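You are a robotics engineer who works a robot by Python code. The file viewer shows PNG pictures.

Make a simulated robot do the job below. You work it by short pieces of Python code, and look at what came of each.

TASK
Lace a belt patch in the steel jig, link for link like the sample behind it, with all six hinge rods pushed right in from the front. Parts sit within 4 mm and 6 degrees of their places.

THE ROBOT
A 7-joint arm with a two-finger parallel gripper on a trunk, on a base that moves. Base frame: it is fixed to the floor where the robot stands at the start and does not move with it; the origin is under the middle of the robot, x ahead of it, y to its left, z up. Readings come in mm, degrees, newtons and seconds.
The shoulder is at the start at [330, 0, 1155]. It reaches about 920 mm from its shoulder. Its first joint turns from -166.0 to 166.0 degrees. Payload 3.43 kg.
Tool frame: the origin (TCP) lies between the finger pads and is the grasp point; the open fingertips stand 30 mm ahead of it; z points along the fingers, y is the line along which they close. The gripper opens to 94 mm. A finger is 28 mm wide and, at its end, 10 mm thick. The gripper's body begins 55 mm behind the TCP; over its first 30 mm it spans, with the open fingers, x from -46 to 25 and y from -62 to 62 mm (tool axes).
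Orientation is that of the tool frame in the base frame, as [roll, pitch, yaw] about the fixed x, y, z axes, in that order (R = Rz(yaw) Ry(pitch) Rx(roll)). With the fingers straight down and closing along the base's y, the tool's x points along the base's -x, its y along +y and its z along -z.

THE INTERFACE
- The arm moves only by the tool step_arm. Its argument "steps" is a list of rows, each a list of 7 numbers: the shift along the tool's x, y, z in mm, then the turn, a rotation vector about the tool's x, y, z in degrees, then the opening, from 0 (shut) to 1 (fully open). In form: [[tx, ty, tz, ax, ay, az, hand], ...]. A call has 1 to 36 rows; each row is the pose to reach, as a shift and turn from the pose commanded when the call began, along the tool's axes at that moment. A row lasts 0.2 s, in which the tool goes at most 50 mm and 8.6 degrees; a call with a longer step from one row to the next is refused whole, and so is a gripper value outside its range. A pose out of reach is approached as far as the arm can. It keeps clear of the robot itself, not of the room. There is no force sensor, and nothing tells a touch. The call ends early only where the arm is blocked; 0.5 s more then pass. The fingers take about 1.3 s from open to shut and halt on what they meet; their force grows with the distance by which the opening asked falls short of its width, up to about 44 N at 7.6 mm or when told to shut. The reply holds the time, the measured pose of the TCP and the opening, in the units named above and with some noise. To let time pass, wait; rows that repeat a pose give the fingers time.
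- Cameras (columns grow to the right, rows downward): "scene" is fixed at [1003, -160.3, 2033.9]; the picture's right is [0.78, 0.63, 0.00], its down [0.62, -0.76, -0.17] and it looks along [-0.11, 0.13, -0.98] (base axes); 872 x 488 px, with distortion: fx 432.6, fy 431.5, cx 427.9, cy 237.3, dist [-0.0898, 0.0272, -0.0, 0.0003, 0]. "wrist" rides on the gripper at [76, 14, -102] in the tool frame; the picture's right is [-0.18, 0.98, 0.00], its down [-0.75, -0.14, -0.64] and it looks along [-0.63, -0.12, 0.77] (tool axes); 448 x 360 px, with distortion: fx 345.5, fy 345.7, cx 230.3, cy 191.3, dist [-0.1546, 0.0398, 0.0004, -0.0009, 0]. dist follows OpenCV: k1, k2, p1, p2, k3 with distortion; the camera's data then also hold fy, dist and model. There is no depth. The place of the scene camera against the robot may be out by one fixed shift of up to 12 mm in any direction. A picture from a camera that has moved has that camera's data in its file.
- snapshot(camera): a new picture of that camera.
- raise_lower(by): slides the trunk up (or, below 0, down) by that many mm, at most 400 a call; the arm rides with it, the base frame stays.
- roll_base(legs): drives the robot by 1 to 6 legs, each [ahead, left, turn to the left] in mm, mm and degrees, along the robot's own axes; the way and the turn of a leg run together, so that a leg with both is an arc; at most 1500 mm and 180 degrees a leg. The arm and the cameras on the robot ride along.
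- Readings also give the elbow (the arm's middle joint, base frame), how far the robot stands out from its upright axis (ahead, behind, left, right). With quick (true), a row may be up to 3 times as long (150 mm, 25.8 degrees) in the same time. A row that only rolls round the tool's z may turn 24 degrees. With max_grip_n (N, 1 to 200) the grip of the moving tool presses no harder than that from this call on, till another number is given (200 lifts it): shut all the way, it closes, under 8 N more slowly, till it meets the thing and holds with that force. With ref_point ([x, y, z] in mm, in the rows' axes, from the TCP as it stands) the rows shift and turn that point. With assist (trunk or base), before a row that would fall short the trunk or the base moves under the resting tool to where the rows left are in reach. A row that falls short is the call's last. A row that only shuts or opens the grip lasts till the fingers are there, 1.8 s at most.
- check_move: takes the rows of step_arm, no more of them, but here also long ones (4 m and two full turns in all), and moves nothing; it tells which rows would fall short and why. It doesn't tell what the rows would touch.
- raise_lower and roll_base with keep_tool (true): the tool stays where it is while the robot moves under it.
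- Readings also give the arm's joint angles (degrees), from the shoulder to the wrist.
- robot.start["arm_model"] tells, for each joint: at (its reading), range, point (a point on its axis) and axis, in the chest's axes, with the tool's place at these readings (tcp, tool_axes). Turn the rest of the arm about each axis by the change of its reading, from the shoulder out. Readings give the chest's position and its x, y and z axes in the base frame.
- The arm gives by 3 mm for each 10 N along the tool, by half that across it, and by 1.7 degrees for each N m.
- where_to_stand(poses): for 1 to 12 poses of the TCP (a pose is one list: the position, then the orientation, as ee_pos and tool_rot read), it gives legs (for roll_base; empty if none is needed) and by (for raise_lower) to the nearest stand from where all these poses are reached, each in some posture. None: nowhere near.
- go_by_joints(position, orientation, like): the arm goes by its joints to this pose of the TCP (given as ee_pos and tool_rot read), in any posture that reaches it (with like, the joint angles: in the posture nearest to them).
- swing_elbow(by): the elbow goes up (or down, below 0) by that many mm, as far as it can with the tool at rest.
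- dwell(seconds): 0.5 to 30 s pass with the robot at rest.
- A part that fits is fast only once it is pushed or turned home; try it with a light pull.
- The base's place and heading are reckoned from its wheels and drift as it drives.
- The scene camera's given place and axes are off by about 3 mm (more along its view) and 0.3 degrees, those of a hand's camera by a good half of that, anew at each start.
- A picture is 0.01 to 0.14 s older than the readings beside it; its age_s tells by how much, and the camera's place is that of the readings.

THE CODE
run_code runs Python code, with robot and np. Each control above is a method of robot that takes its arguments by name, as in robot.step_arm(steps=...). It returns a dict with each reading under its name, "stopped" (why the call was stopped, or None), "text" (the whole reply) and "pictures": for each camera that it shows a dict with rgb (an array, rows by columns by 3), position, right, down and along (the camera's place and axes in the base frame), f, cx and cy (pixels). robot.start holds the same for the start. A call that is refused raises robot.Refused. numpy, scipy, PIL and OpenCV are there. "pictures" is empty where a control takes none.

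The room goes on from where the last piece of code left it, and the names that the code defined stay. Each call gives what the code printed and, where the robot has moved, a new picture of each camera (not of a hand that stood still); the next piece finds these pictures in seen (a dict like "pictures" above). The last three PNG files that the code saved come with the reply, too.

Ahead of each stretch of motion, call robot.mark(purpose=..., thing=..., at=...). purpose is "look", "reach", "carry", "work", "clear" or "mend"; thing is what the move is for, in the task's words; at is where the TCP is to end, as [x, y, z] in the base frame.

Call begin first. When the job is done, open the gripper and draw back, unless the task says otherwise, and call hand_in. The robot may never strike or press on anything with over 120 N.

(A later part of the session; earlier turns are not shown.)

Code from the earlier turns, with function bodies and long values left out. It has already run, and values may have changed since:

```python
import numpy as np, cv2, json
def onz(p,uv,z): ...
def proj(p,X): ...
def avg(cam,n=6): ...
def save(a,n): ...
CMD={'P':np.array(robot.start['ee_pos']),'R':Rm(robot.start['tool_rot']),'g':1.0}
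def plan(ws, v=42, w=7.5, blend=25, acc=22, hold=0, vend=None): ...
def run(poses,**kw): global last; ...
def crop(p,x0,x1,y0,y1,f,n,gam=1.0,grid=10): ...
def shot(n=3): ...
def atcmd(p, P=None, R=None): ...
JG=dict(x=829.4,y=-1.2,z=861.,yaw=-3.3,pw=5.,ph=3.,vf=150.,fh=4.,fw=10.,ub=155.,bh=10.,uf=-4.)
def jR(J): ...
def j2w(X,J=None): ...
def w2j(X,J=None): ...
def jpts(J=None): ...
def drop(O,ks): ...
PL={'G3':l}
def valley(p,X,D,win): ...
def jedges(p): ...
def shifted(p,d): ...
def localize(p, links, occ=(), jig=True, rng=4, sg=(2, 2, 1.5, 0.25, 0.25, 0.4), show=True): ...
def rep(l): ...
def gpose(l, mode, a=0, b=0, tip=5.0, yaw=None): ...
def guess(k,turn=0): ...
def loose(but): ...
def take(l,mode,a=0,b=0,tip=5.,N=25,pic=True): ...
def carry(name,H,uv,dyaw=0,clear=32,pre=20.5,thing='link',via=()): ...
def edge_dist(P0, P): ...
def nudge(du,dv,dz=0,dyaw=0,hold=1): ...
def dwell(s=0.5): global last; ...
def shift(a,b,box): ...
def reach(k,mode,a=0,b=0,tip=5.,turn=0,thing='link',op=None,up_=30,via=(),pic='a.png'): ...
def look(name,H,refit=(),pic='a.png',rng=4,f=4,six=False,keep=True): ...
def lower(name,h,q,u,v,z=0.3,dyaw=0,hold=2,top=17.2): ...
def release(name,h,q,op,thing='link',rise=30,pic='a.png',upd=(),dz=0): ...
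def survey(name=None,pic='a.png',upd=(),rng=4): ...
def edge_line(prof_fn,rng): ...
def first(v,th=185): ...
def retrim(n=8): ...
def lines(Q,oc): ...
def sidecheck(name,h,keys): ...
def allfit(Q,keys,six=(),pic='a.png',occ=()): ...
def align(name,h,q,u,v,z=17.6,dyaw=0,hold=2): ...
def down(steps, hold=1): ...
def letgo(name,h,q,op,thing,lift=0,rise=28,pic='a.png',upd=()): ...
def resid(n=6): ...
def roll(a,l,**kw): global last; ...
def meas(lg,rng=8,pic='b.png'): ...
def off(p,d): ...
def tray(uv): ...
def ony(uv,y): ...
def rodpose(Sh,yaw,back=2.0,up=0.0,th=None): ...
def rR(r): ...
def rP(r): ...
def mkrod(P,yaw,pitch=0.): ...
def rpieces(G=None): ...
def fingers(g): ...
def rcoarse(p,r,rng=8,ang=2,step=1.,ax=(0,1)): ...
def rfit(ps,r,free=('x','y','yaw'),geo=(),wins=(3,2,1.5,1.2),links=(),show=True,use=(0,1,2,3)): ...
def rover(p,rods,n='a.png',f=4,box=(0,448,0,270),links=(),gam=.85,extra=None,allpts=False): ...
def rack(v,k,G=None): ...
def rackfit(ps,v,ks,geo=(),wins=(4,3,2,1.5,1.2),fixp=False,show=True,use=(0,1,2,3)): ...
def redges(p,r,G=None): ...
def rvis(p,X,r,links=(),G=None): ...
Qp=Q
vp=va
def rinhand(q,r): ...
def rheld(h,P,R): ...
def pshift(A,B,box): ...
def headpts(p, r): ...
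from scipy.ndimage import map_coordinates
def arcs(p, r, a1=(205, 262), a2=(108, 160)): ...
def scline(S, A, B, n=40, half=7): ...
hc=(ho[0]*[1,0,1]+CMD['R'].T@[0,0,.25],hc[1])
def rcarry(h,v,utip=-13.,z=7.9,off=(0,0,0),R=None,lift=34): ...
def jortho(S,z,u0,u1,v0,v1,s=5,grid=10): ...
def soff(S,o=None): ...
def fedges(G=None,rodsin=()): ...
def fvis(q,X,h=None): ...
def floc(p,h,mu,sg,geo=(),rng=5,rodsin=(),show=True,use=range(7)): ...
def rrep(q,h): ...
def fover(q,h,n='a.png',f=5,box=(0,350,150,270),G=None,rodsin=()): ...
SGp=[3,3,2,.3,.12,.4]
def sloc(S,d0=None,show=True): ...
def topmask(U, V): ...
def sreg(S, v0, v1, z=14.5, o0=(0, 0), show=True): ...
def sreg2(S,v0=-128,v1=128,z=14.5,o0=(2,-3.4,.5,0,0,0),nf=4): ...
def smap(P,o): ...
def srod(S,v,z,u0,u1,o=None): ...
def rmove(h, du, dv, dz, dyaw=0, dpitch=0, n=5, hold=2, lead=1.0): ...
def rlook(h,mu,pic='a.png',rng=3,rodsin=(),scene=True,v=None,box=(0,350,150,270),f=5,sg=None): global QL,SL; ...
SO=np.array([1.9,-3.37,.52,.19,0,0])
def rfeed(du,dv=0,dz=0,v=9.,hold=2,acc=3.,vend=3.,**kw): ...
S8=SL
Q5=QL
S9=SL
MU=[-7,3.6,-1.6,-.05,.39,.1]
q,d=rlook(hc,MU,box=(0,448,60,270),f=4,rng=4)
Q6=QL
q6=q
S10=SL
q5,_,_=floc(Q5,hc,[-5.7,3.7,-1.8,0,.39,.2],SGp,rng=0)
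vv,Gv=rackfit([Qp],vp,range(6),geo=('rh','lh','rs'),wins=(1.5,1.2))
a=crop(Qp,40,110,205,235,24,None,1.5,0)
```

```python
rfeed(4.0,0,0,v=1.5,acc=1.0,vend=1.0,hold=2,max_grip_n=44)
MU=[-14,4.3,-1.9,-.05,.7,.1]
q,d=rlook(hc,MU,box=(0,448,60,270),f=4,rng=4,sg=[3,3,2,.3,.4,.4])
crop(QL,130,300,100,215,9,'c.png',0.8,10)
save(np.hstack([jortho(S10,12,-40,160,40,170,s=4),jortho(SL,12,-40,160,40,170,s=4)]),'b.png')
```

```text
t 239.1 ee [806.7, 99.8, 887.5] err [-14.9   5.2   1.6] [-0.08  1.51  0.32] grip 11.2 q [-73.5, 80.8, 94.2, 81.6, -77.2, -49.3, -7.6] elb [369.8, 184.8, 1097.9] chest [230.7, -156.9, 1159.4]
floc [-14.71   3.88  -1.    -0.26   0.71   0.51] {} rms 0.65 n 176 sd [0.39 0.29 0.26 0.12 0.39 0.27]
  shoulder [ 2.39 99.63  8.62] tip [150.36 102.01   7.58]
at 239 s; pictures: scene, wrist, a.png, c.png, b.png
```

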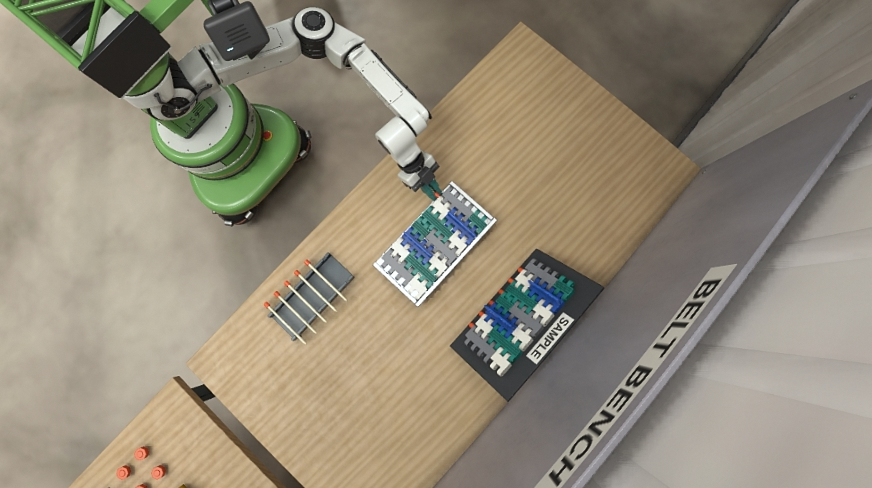

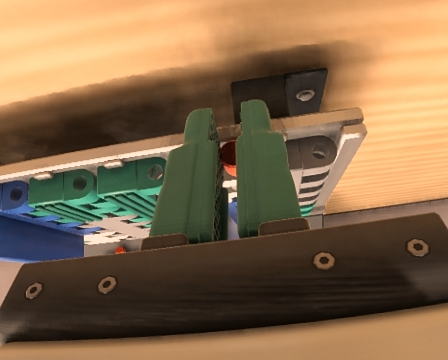

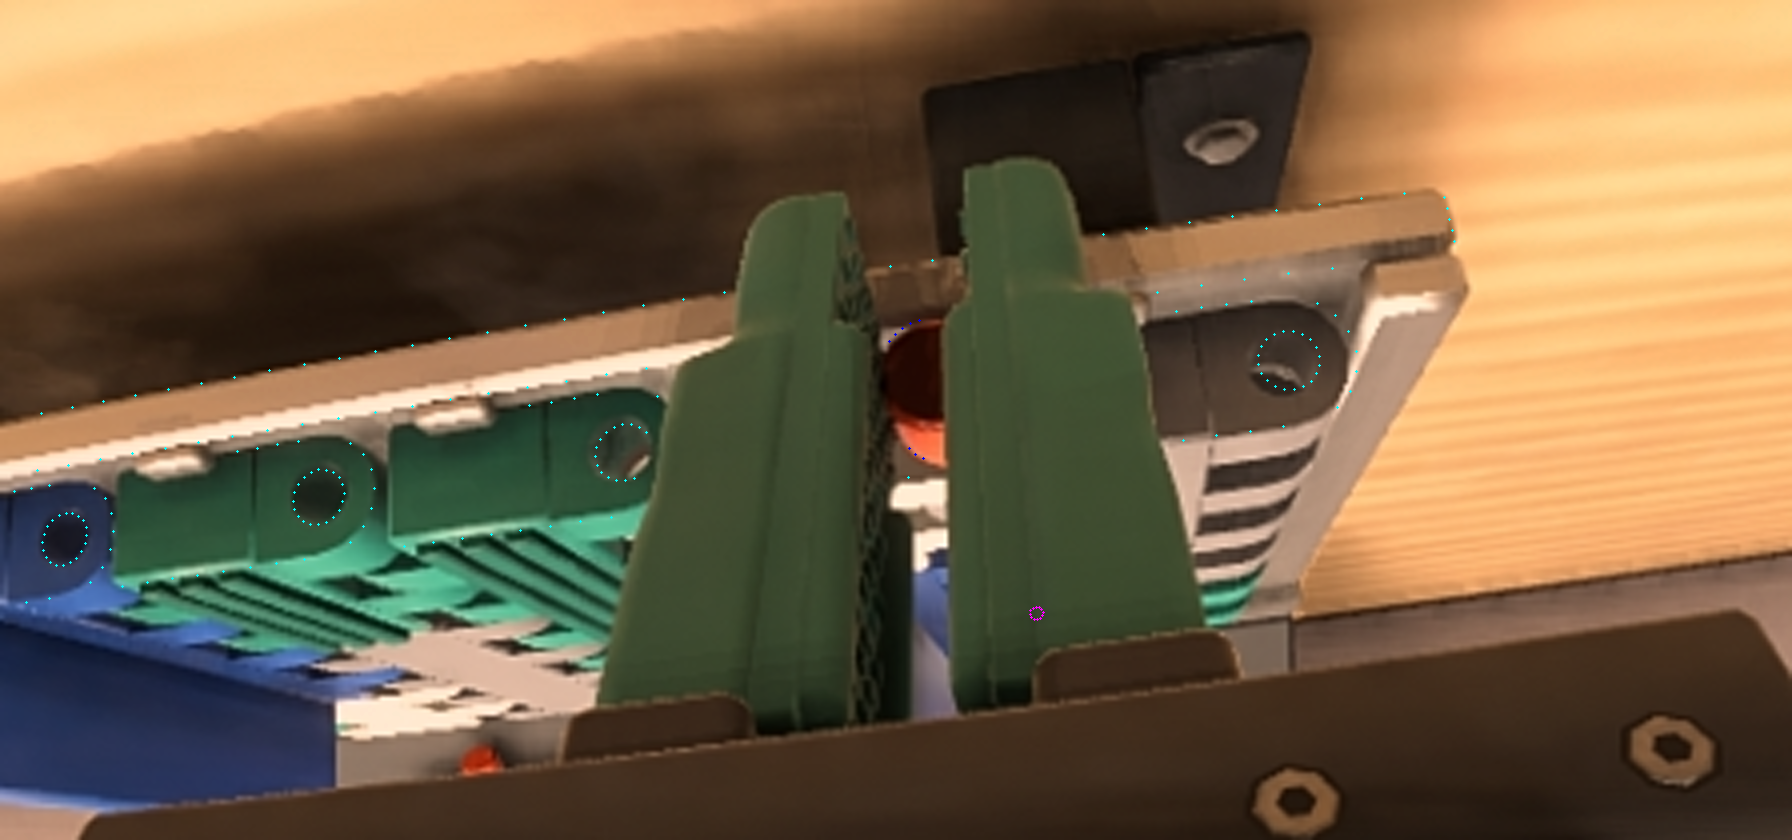

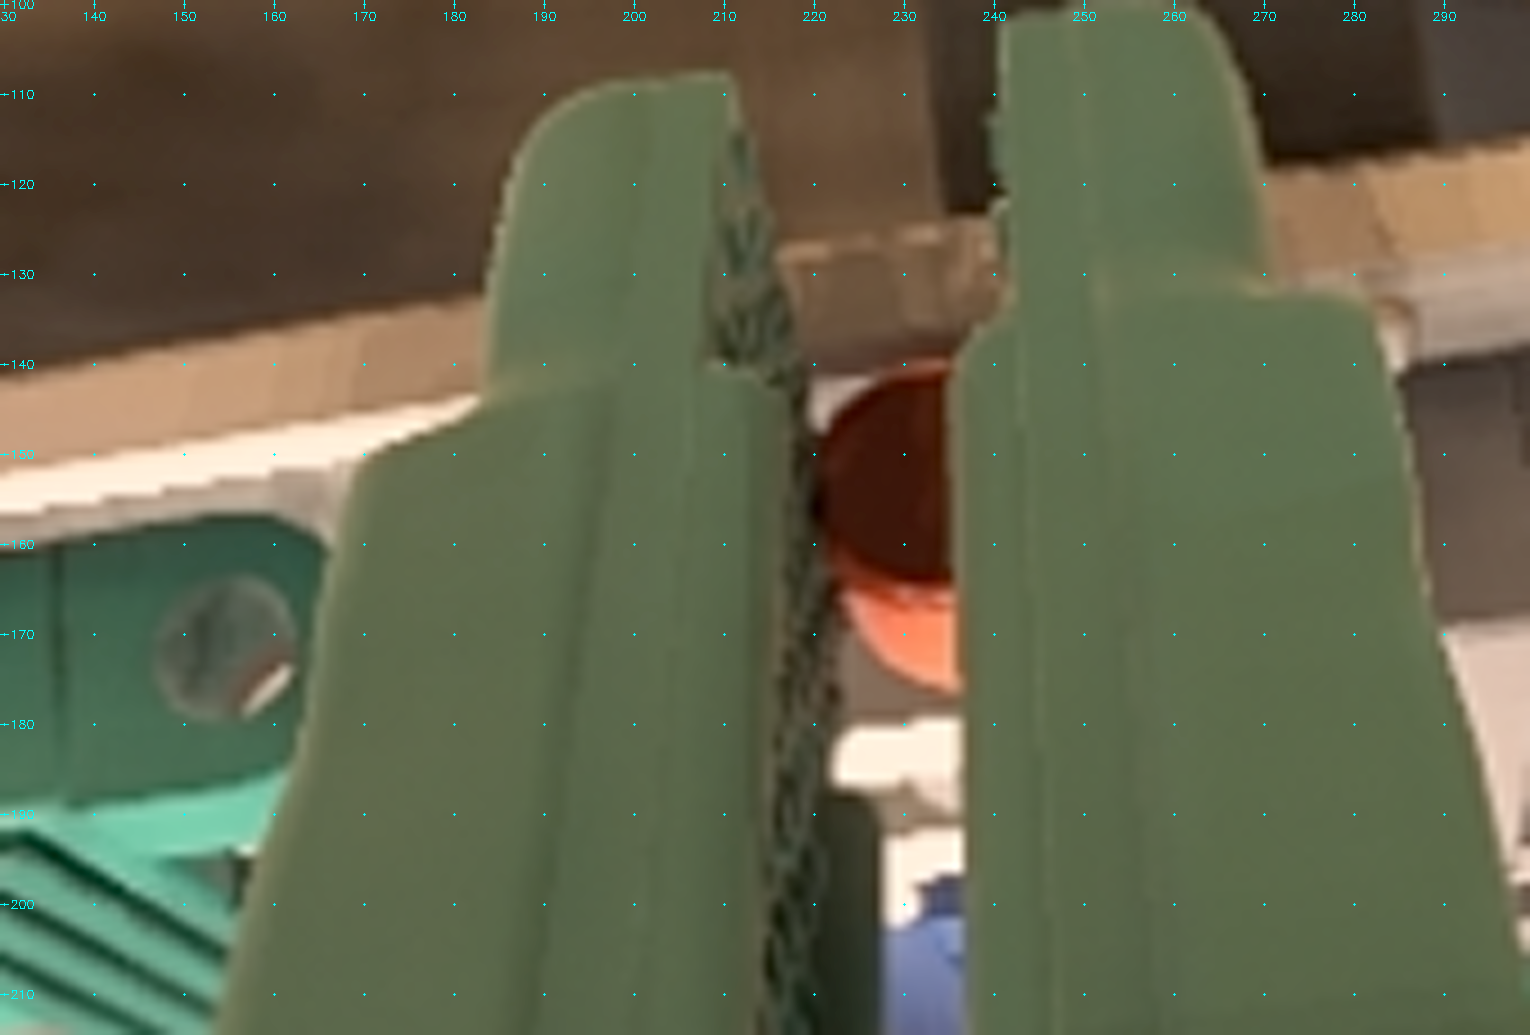

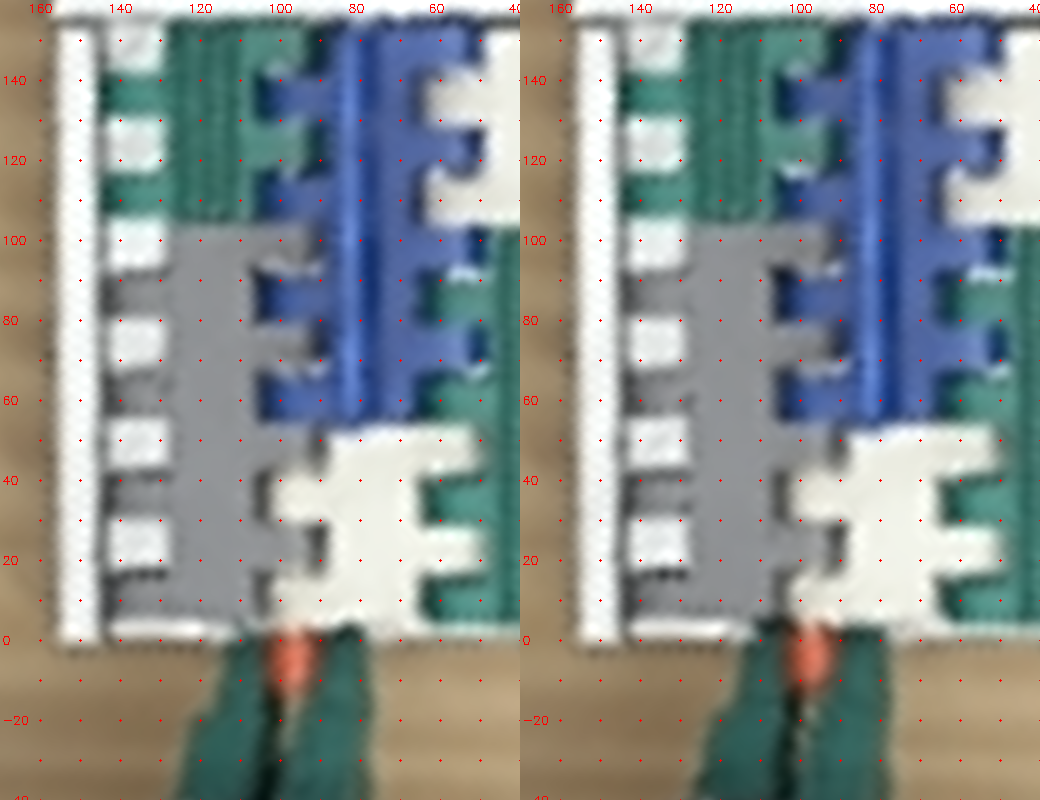

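```python
Q7=QL; q7=q; S11=SL
def slit(p,h,cols=(229,231,233)):
    # rows of the head's front rim and of the link's top edge, and the gap that they imply
    im=(p['rgb'].astype(float)/255)**2.2; out=[]
    for c in cols:
        g=im[168:194,c,:]; 
        out.append(np.round(g[:,0]**(1/2.2)*255).astype(int))
    return out
for p in (Q5,Q6,Q7):
    for o_ in slit(p,hc,(232,234)): print(o_.tolist())
r=rheld(hc,Q7['TP'],Q7['TR']); R=rR(r)
print('rim',proj(Q7,np.array([[0,y,np.sqrt(6.55**2-y*y)] for y in (-4,-3,-2,-1)])@R.T+rP(r)).round(1).tolist())
for g_ in (0,1,2,3,4): print(g_,proj(Q7,np.array([[g_,y,7.9] for y in (-4,-3,-2)])@R.T+rP(r)).round(1).tolist())
def blob(S,v,u0=-25,u1=12):
    us=np.arange(u0,u1,.25); X=j2w(smap(np.c_[us,0*us+v,0*us+12.],SO)); uv=proj(S,X); im=S['rgb'].astype(float); red=im[...,0]-im[...,1]
    w=np.mean([map_coordinates(red,proj(S,X+jR(JG)[:,1]*dv)[:,::-1].T,order=3) for dv in (-2,0,2)],0); hlf=w.max()/2; i=np.where(w>hlf)[0]
    return us[i[0]],us[i[-1]],(us[i[0]]+us[i[-1]])/2
for S_ in (S9,S10,S11): print(blob(S_,99.8))
```

```text
[249, 255, 255, 254, 255, 254, 252, 212, 124, 113, 113, 117, 118, 120, 118, 175, 255, 255, 255, 255, 255, 255, 173, 124, 128, 128]
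[254, 255, 255, 254, 255, 254, 255, 243, 168, 127, 122, 123, 121, 118, 114, 179, 255, 255, 255, 255, 255, 255, 220, 151, 127, 125]
[245, 255, 255, 254, 254, 252, 250, 207, 122, 112, 110, 106, 158, 255, 255, 255, 255, 255, 255, 243, 197, 144, 130, 134, 131, 194]
[251, 255, 254, 254, 255, 253, 255, 238, 160, 120, 112, 107, 156, 255, 255, 255, 255, 255, 255, 242, 228, 215, 153, 120, 126, 227]
[248, 255, 255, 254, 255, 252, 250, 209, 127, 117, 114, 154, 252, 255, 255, 255, 255, 255, 247, 222, 186, 144, 132, 132, 217, 255]
[245, 251, 249, 249, 251, 248, 252, 238, 163, 120, 109, 154, 255, 255, 255, 255, 255, 255, 245, 229, 232, 188, 141, 130, 225, 255]
rim [[230.0, 174.0], [232.3, 175.0], [234.5, 175.5], [236.7, 175.7]]
0 [[230.6, 179.6], [232.8, 179.3], [234.9, 178.9]]
1 [[231.0, 180.1], [233.1, 179.8], [235.2, 179.5]]
2 [[231.3, 180.7], [233.4, 180.3], [235.5, 180.0]]
3 [[231.6, 181.2], [233.7, 180.9], [235.8, 180.6]]
4 [[231.9, 181.7], [234.0, 181.4], [236.0, 181.1]]
(np.float64(-16.5), np.float64(-3.0), np.float64(-9.75))
(np.float64(-13.0), np.float64(0.75), np.float64(-6.125))
(np.float64(-11.75), np.float64(2.0), np.float64(-4.875))
at 239 s; pictures: none, as the robot has not moved
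```

```python
rfeed(-15,0,0,v=3.5,acc=2,vend=1.0,hold=2)
MU=[-4,3.6,-1.6,-.05,.3,.15]
q,d=rlook(hc,MU,box=(0,448,60,270),f=4,rng=5,sg=[3,3,2,.3,.3,.4])
crop(QL,130,300,100,215,9,'c.png',0.8,10)
save(np.hstack([jortho(S11,12,-40,160,40,170,s=4),jortho(SL,12,-40,160,40,170,s=4)]),'b.png'); print(blob(SL,99.8))
```

```text
t 241.0 ee [801.3, 99.2, 885.9] err [-5.4  3.6  0. ] [0.02 0.4  0.54] grip 11.2 q [-74.9, 81.2, 95.1, 83.8, -76.2, -47.7, -9.4] elb [363.3, 185.6, 1095.8] chest [231.5, -156.7, 1157.6]
floc [-5.48  3.21 -2.77 -0.08  0.17  0.42] {} rms 0.65 n 164 sd [0.47 0.33 0.3  0.12 0.39 0.3 ]
  shoulder [-3.23 99.58  7.14] tip [144.75 101.75   7.46]
(np.float64(-16.75), np.float64(-3.0), np.float64(-9.875))
at 241 s; pictures: scene, wrist, a.png, c.png, b.png
```

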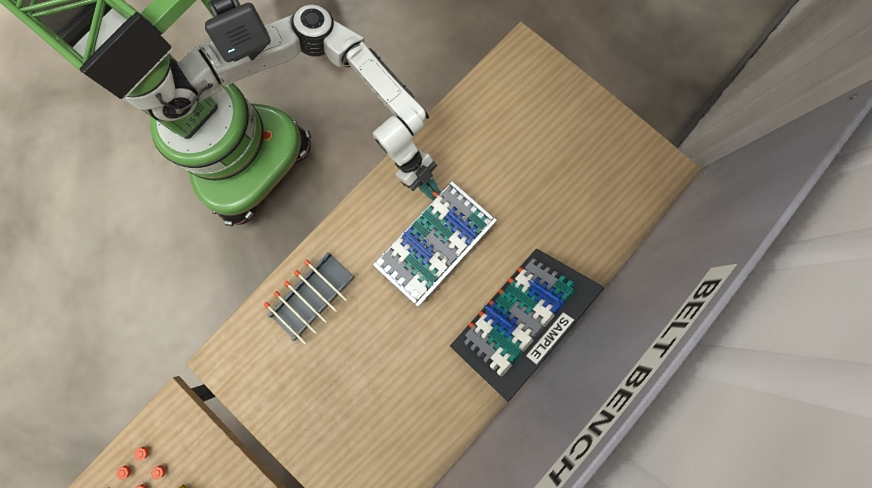

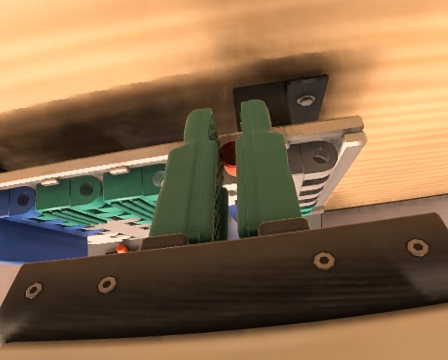

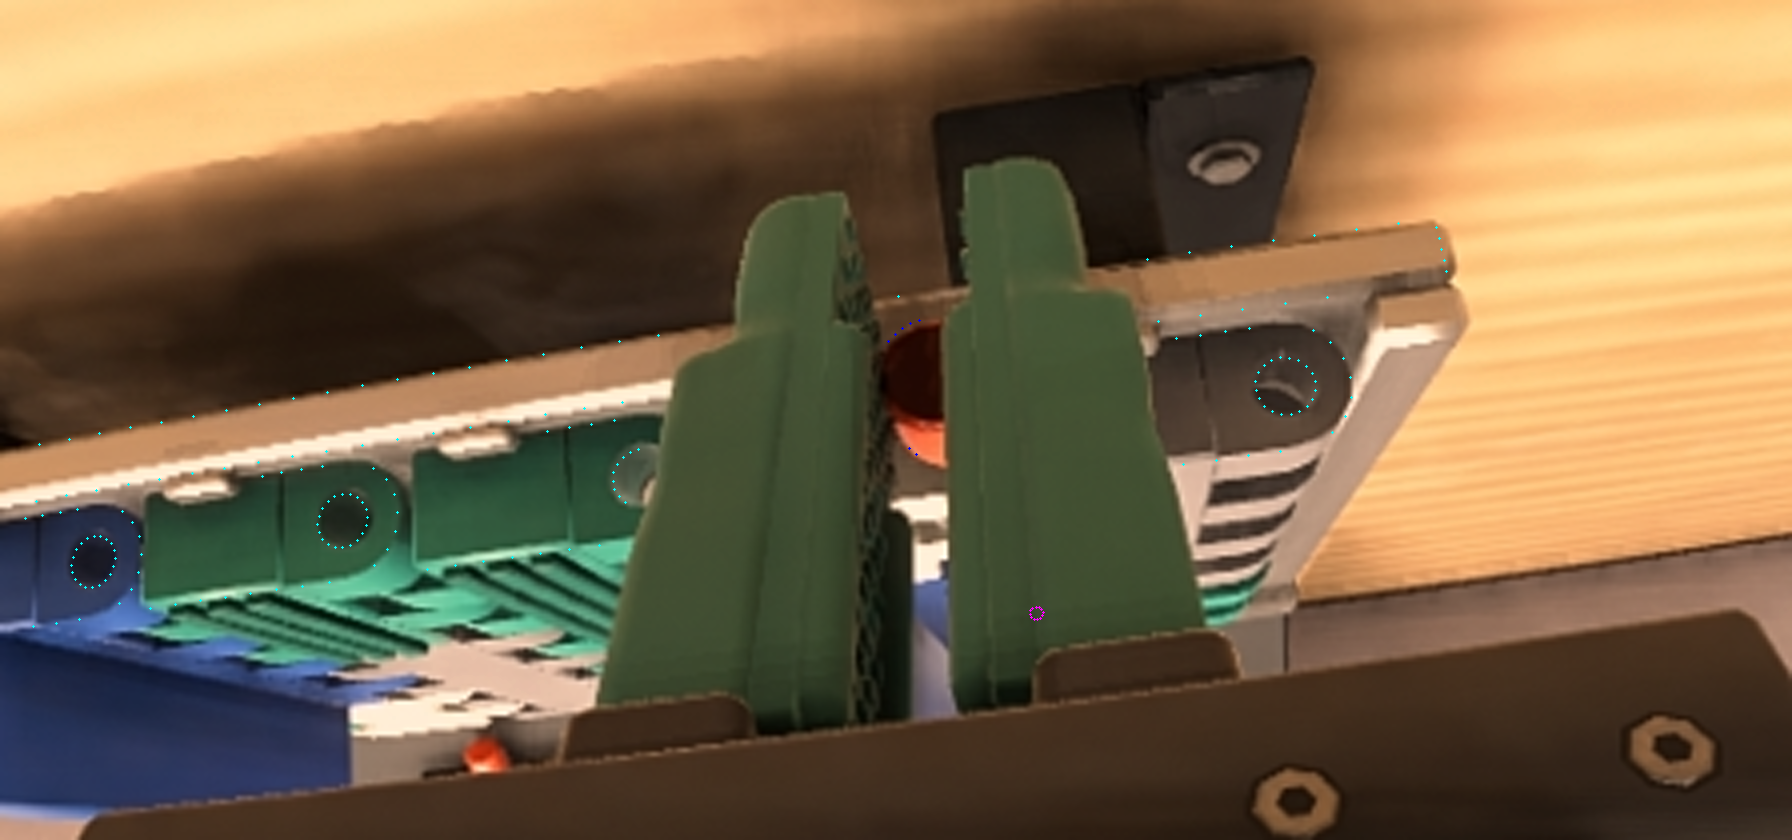

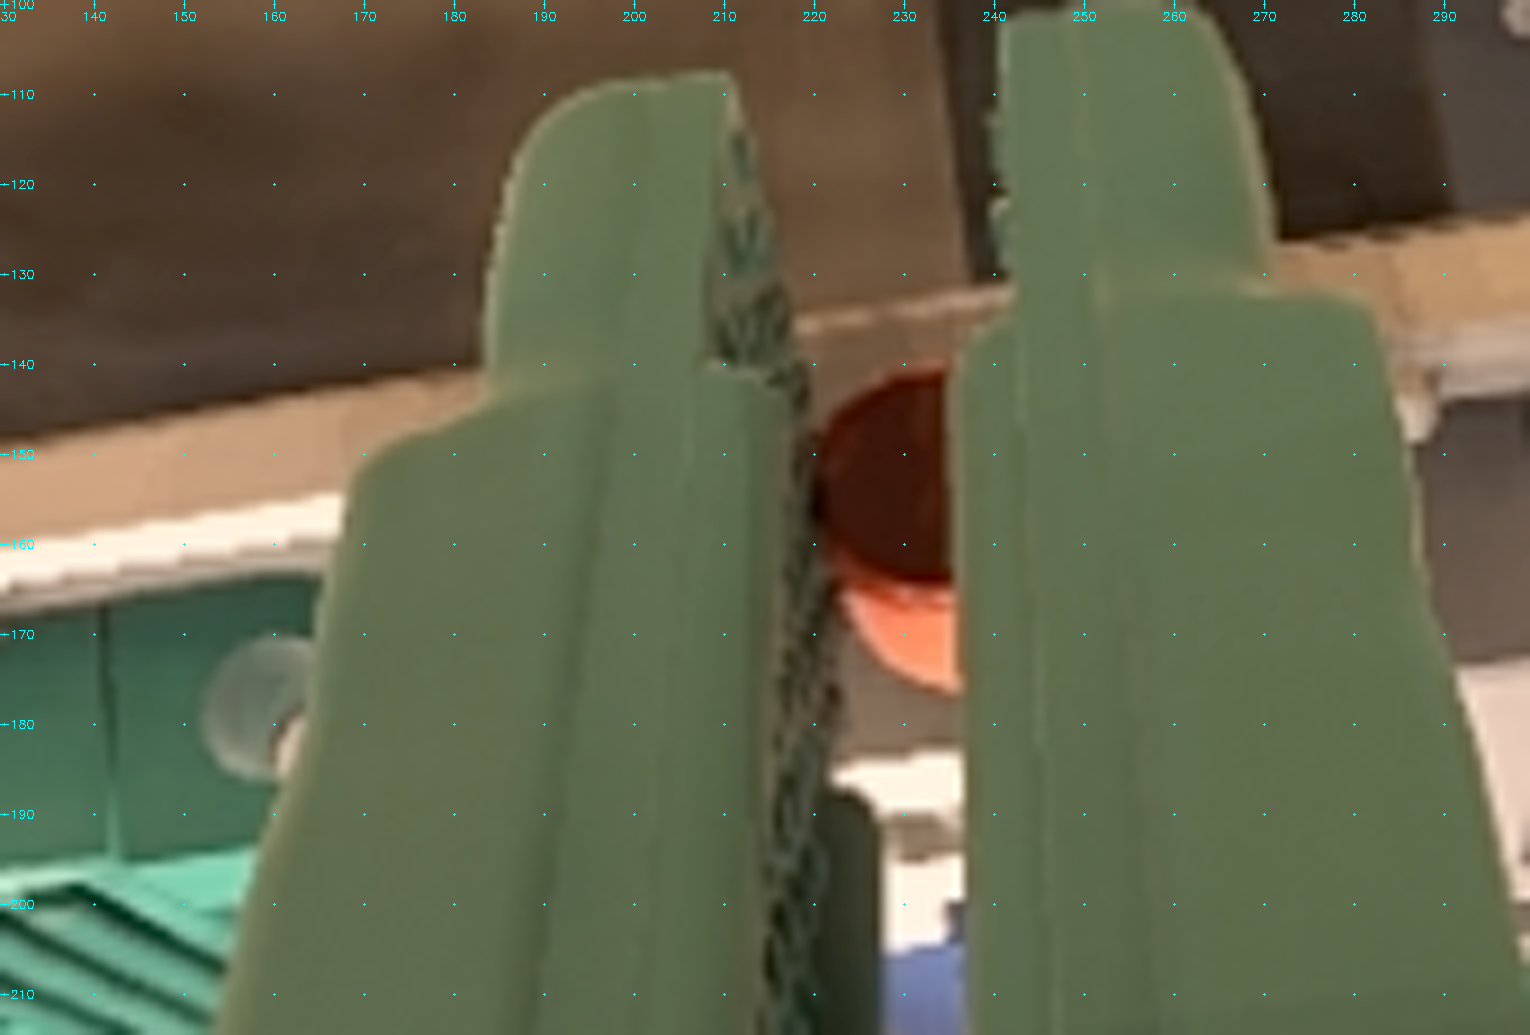

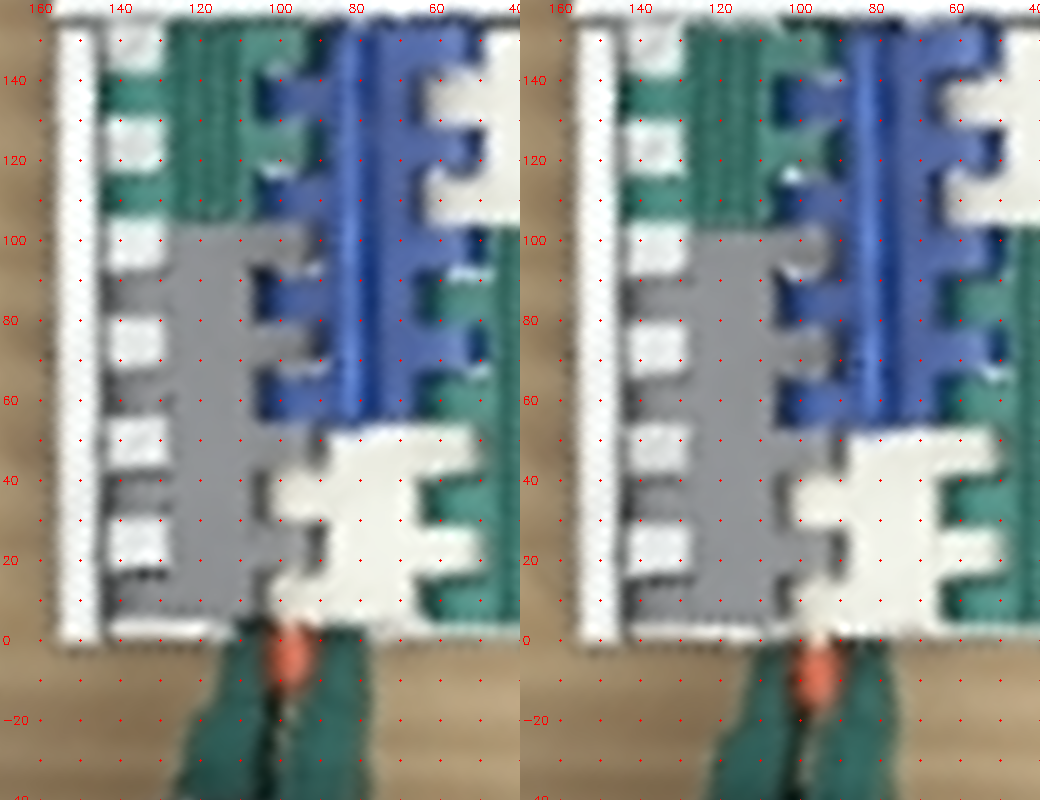

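```python
robot.mark(purpose='mend',thing='hinge rod',at=(CMD['P']+[0,0,4]).round().tolist())
P0,R0=CMD['P'].copy(),CMD['R'].copy(); d=jR(JG)@[-0.3,0.1,4.0]
run([(P0,R0,24/94)]+[(P0+d*s,R0,24/94) for s in (.3,.75,1,1,1)])
QL=atcmd(shot(5)); q,d,G=floc(QL,None,[-5.5,3.2,-2,-.05,.35,.3],SGp,rng=3)
r=mkrod(j2w([-3.2,99.6,7.6]),JG['yaw']); r=rfit(q,r,free=('x','y','z'),links=list(PL.values())); print(w2j(rP(r)))
rover(q,[r],'a.png',9,(130,320,90,210),gam=.8)
crop(QL,130,320,90,210,9,'b.png',0.8,10)
```

```text
t 243.0 ee [801.5, 98.6, 889.5] err [-4.9  2.9 -0.4] [-0.06  0.4   0.48] grip 24.4 q [-75.0, 81.5, 94.8, 84.0, -76.5, -48.1, -9.3] elb [361.1, 189.0, 1098.5] chest [231.5, -156.7, 1157.6]
floc [-5.26  3.19 -2.54 -0.07  0.34  0.54] {} rms 0.69 n 187 sd [0.41 0.28 0.19 0.11 0.12 0.26]
rod {'x': 836.28, 'y': 96.17, 'z': 866.86} {} rms 0.49 n 59 sd [2.06 0.32 0.83]
[ 1.01 98.83  5.39]
at 243 s; pictures: scene, wrist, a.png, b.png
```

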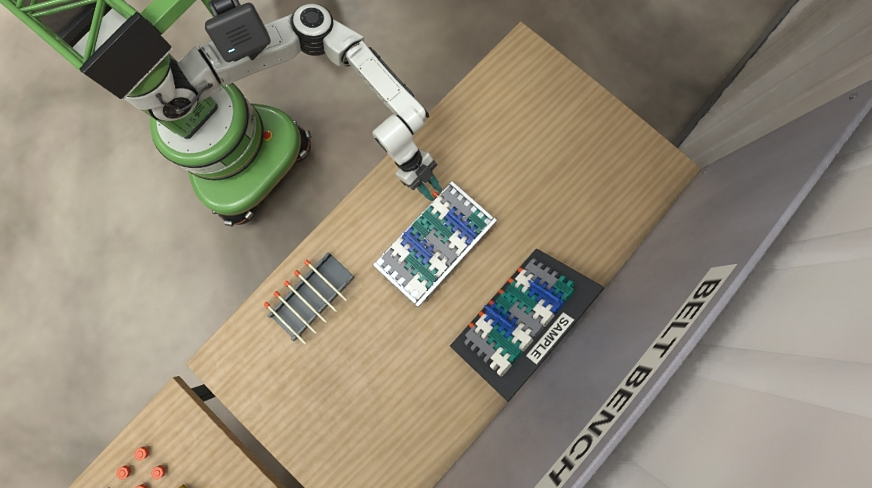

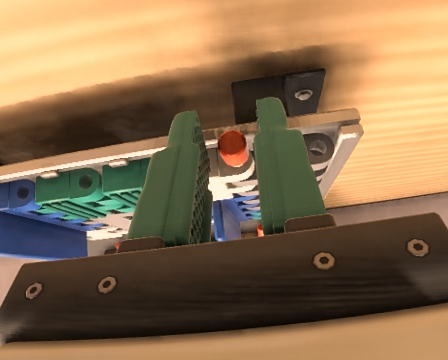

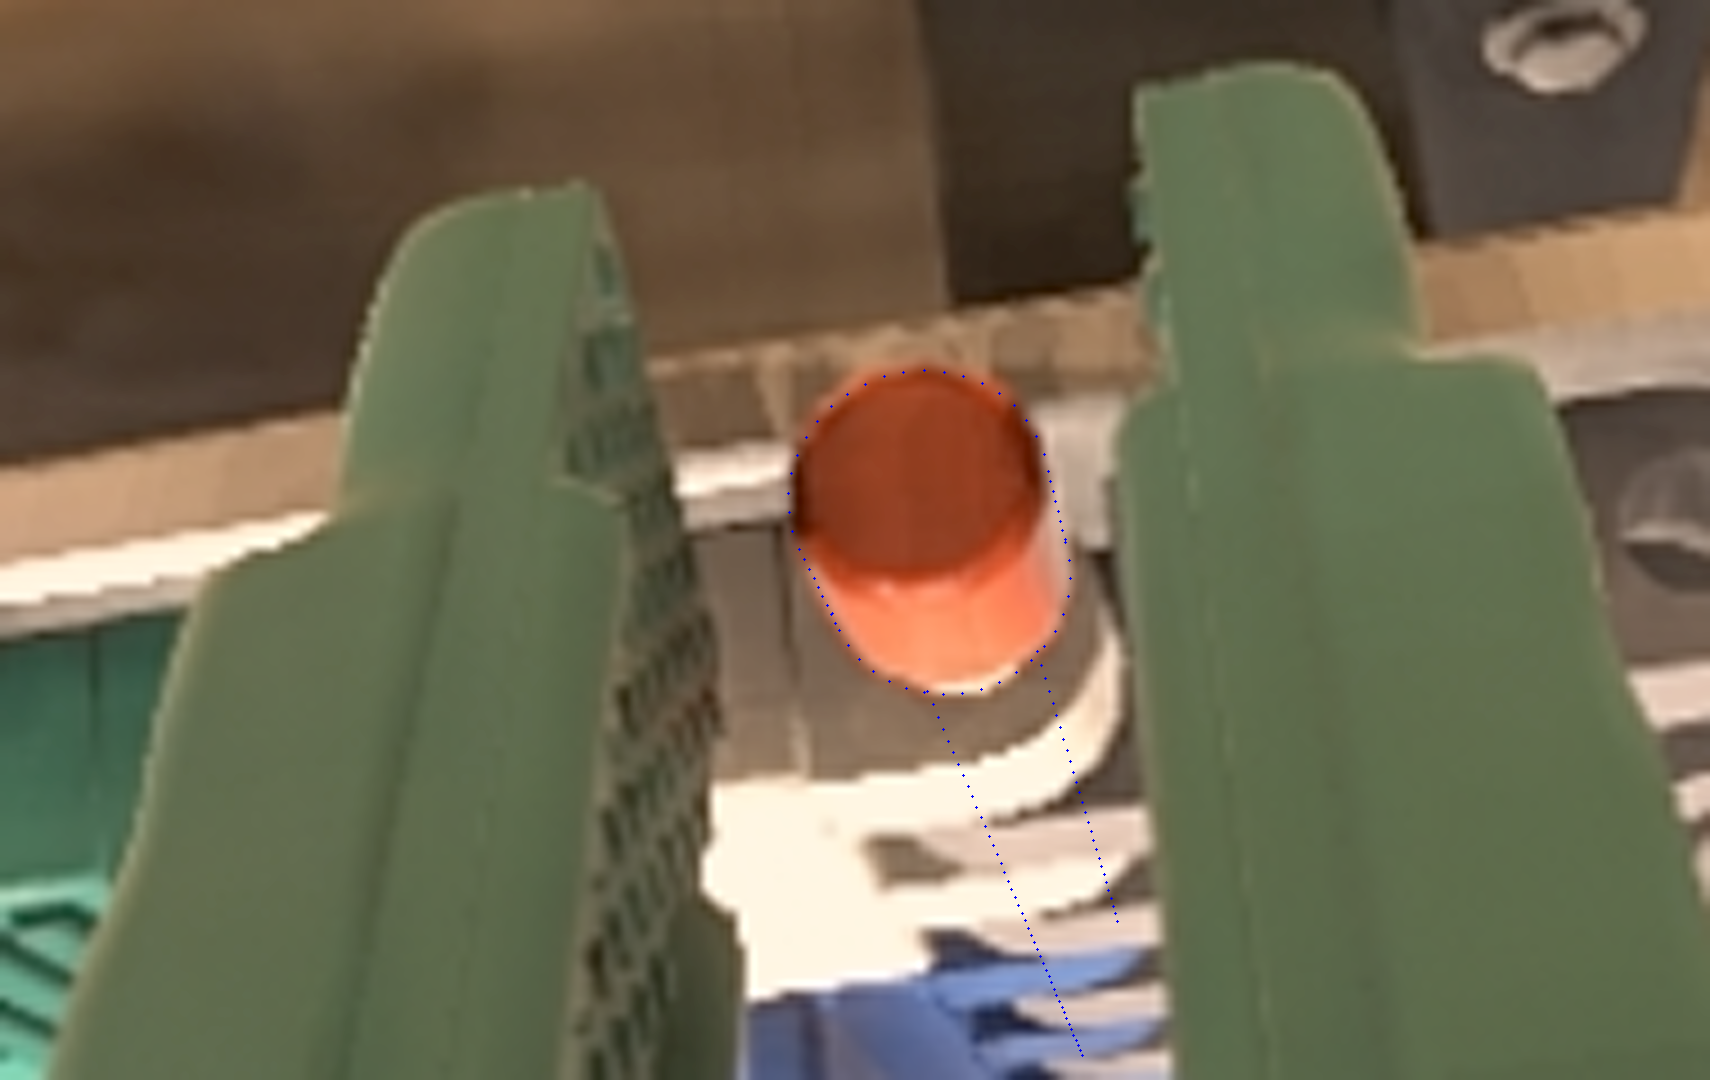

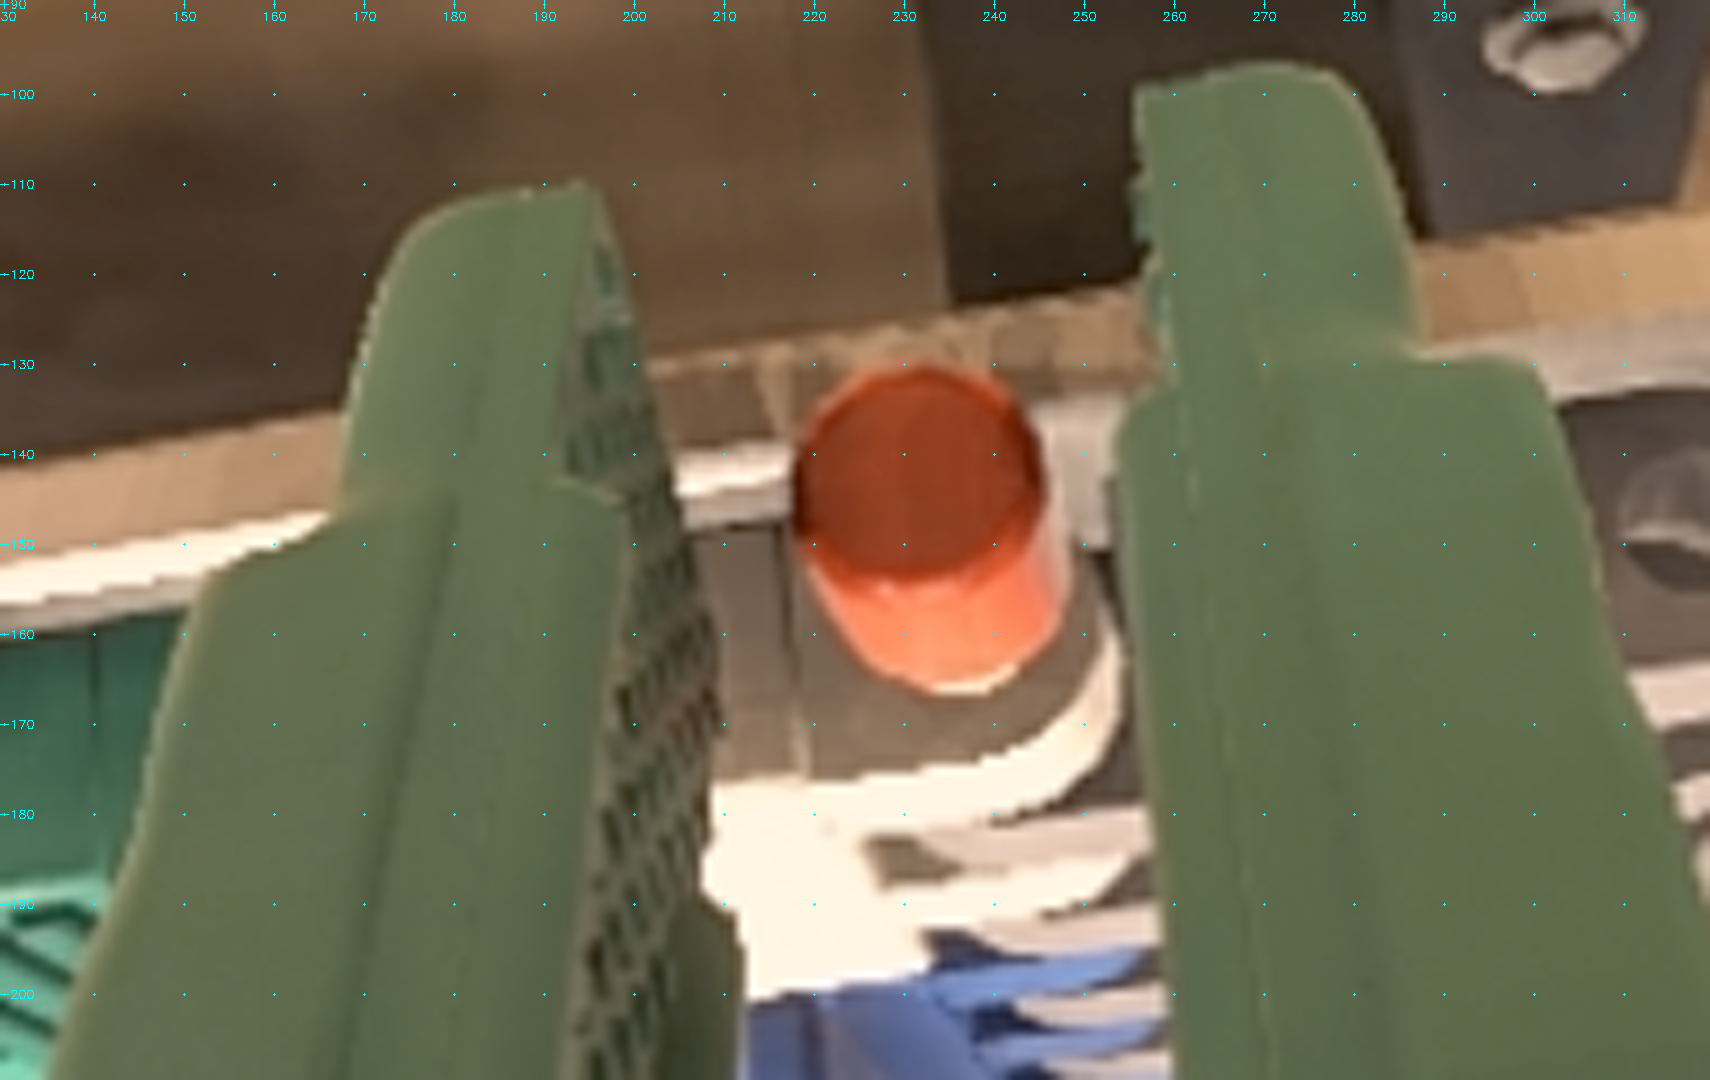

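```python
Q8=QL; q8=q; S12=SL; SL=soff(avg('scene',12)); print(blob(SL,99.8,-35,12),blob(S12,99.8,-35,12))
save(np.hstack([jortho(S12,12,-40,60,50,150,s=7),jortho(SL,12,-40,60,50,150,s=7)]),'b.png')
for x in (-8,-6,-4,-2):
    r=mkrod(j2w([x,99.6,7.6]),JG['yaw']); 
    X0=w2j(onz(q8,(231.7,143.2),0)[0]); 
    o=w2j(q8['position']); dd=X0-o; print(x,(o+dd*((x-13-o[0])/dd[0])).round(2))
for k in ('G3','w2'):
    print(rep(PL[k]))
X,D,T=fedges(); 
rover(q8,[],'a.png',9,(130,330,110,210),gam=.8,extra=X)
```

```text
(np.float64(-18.0), np.float64(-3.0), np.float64(-10.5)) (np.float64(-16.75), np.float64(-3.0), np.float64(-9.875))
-8 [-21.    99.73   8.49]
-6 [-19.    99.56   7.7 ]
-4 [-17.    99.39   6.9 ]
-2 [-15.    99.22   6.11]
G3 u 52.49 v 119.14 z 0.00 yaw -0.34 p 0.00 r 0.00
w2 u 27.30 v 79.60 z 0.00 yaw 0.00 p 0.00 r 0.00
at 243 s; pictures: b.png, a.png
```

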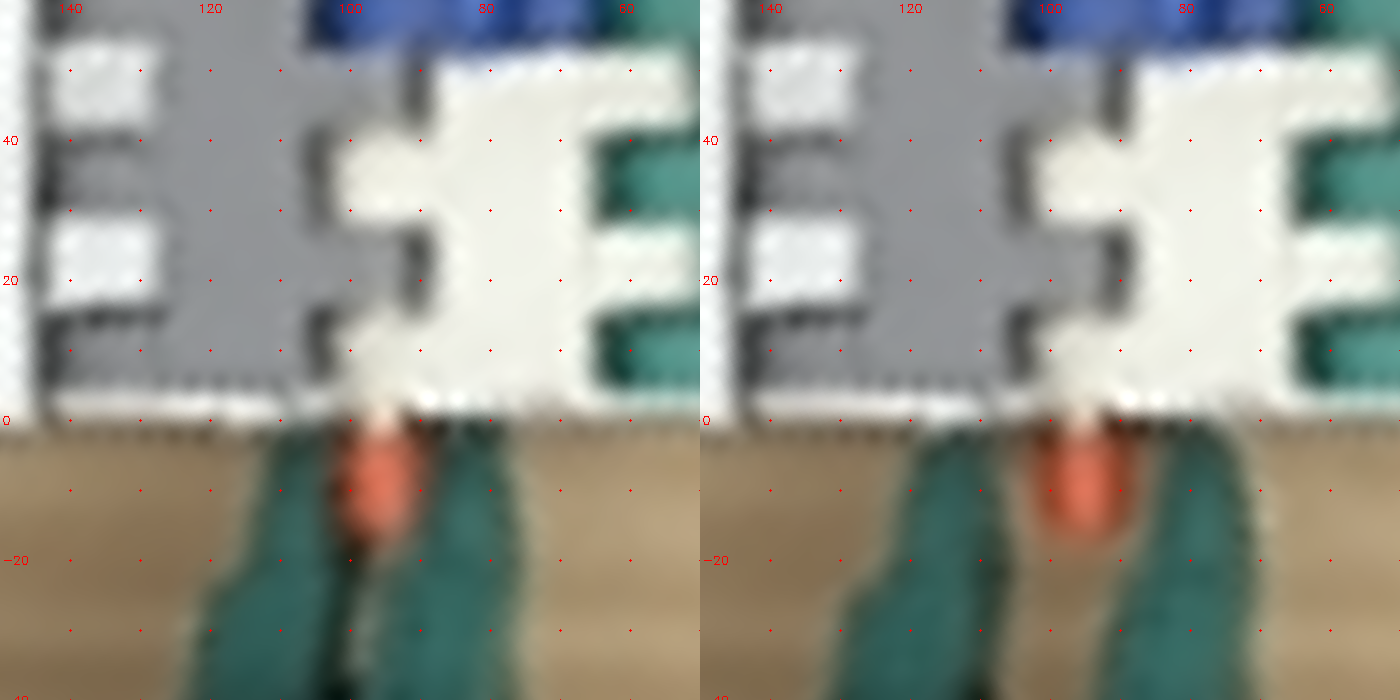

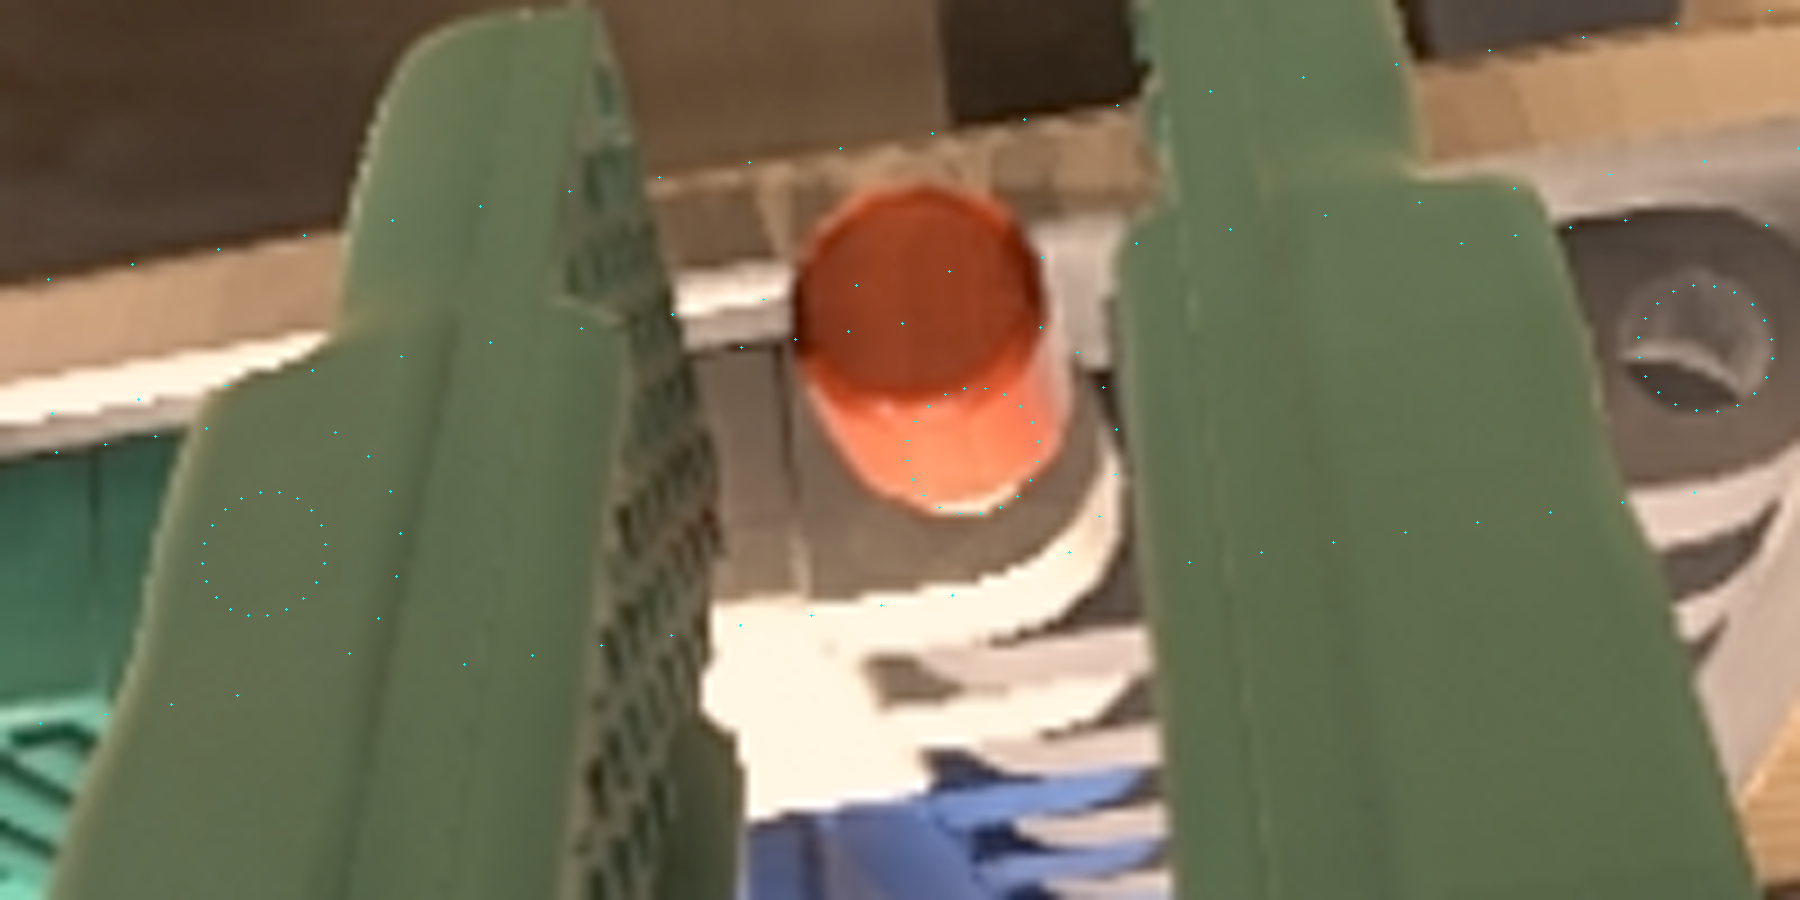

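```python
r=mkrod(j2w([-3.6,99.4,7.1]),JG['yaw']); h8=rinhand(q8,r); print(h8[0], hc[0]); h8=(h8[0]*[1,0,1],hc[1])
robot.mark(purpose='work',thing='hinge rod',at=(CMD['P']+jR(JG)@[9,0,0]).round().tolist())
P0,R0=CMD['P'].copy(),CMD['R'].copy()
run([(P0,R0,0.)]+plan([(P0+jR(JG)@[9,0,0.2],None,0.)],v=2.5,acc=1.5,vend=1.0,hold=2),max_grip_n=44)
MU=[-6,3.4,-2.2,-.05,.35,.3]
q,d=rlook(h8,MU,box=(0,448,60,270),f=4,rng=5,sg=[3,3,2,.3,.3,.4])
crop(QL,130,300,100,215,9,'c.png',0.8,10)
save(np.hstack([jortho(S12,12,-40,160,40,170,s=4),jortho(SL,12,-40,160,40,170,s=4)]),'b.png'); print(blob(SL,99.8))
```

```text
[-13.37  -0.33  33.37] [-16.07   0.    30.17]
t 245.6 ee [809.2, 99.3, 890.9] err [-6.2  4.2  0.8] [0.03 0.6  0.54] grip 10.8 q [-73.7, 81.4, 94.4, 82.3, -76.9, -48.4, -8.6] elb [370.2, 183.5, 1098.5] chest [231.4, -156.6, 1157.6]
floc [-7.71  3.26 -1.75  0.06  0.31  1.02] {} rms 0.63 n 181 sd [0.4  0.24 0.23 0.11 0.3  0.24]
  shoulder [ 2.95 99.94  8.1 ] tip [150.9  103.65   8.06]
(np.float64(-7.25), np.float64(4.75), np.float64(-1.25))
at 246 s; pictures: scene, wrist, a.png, c.png, b.png
```

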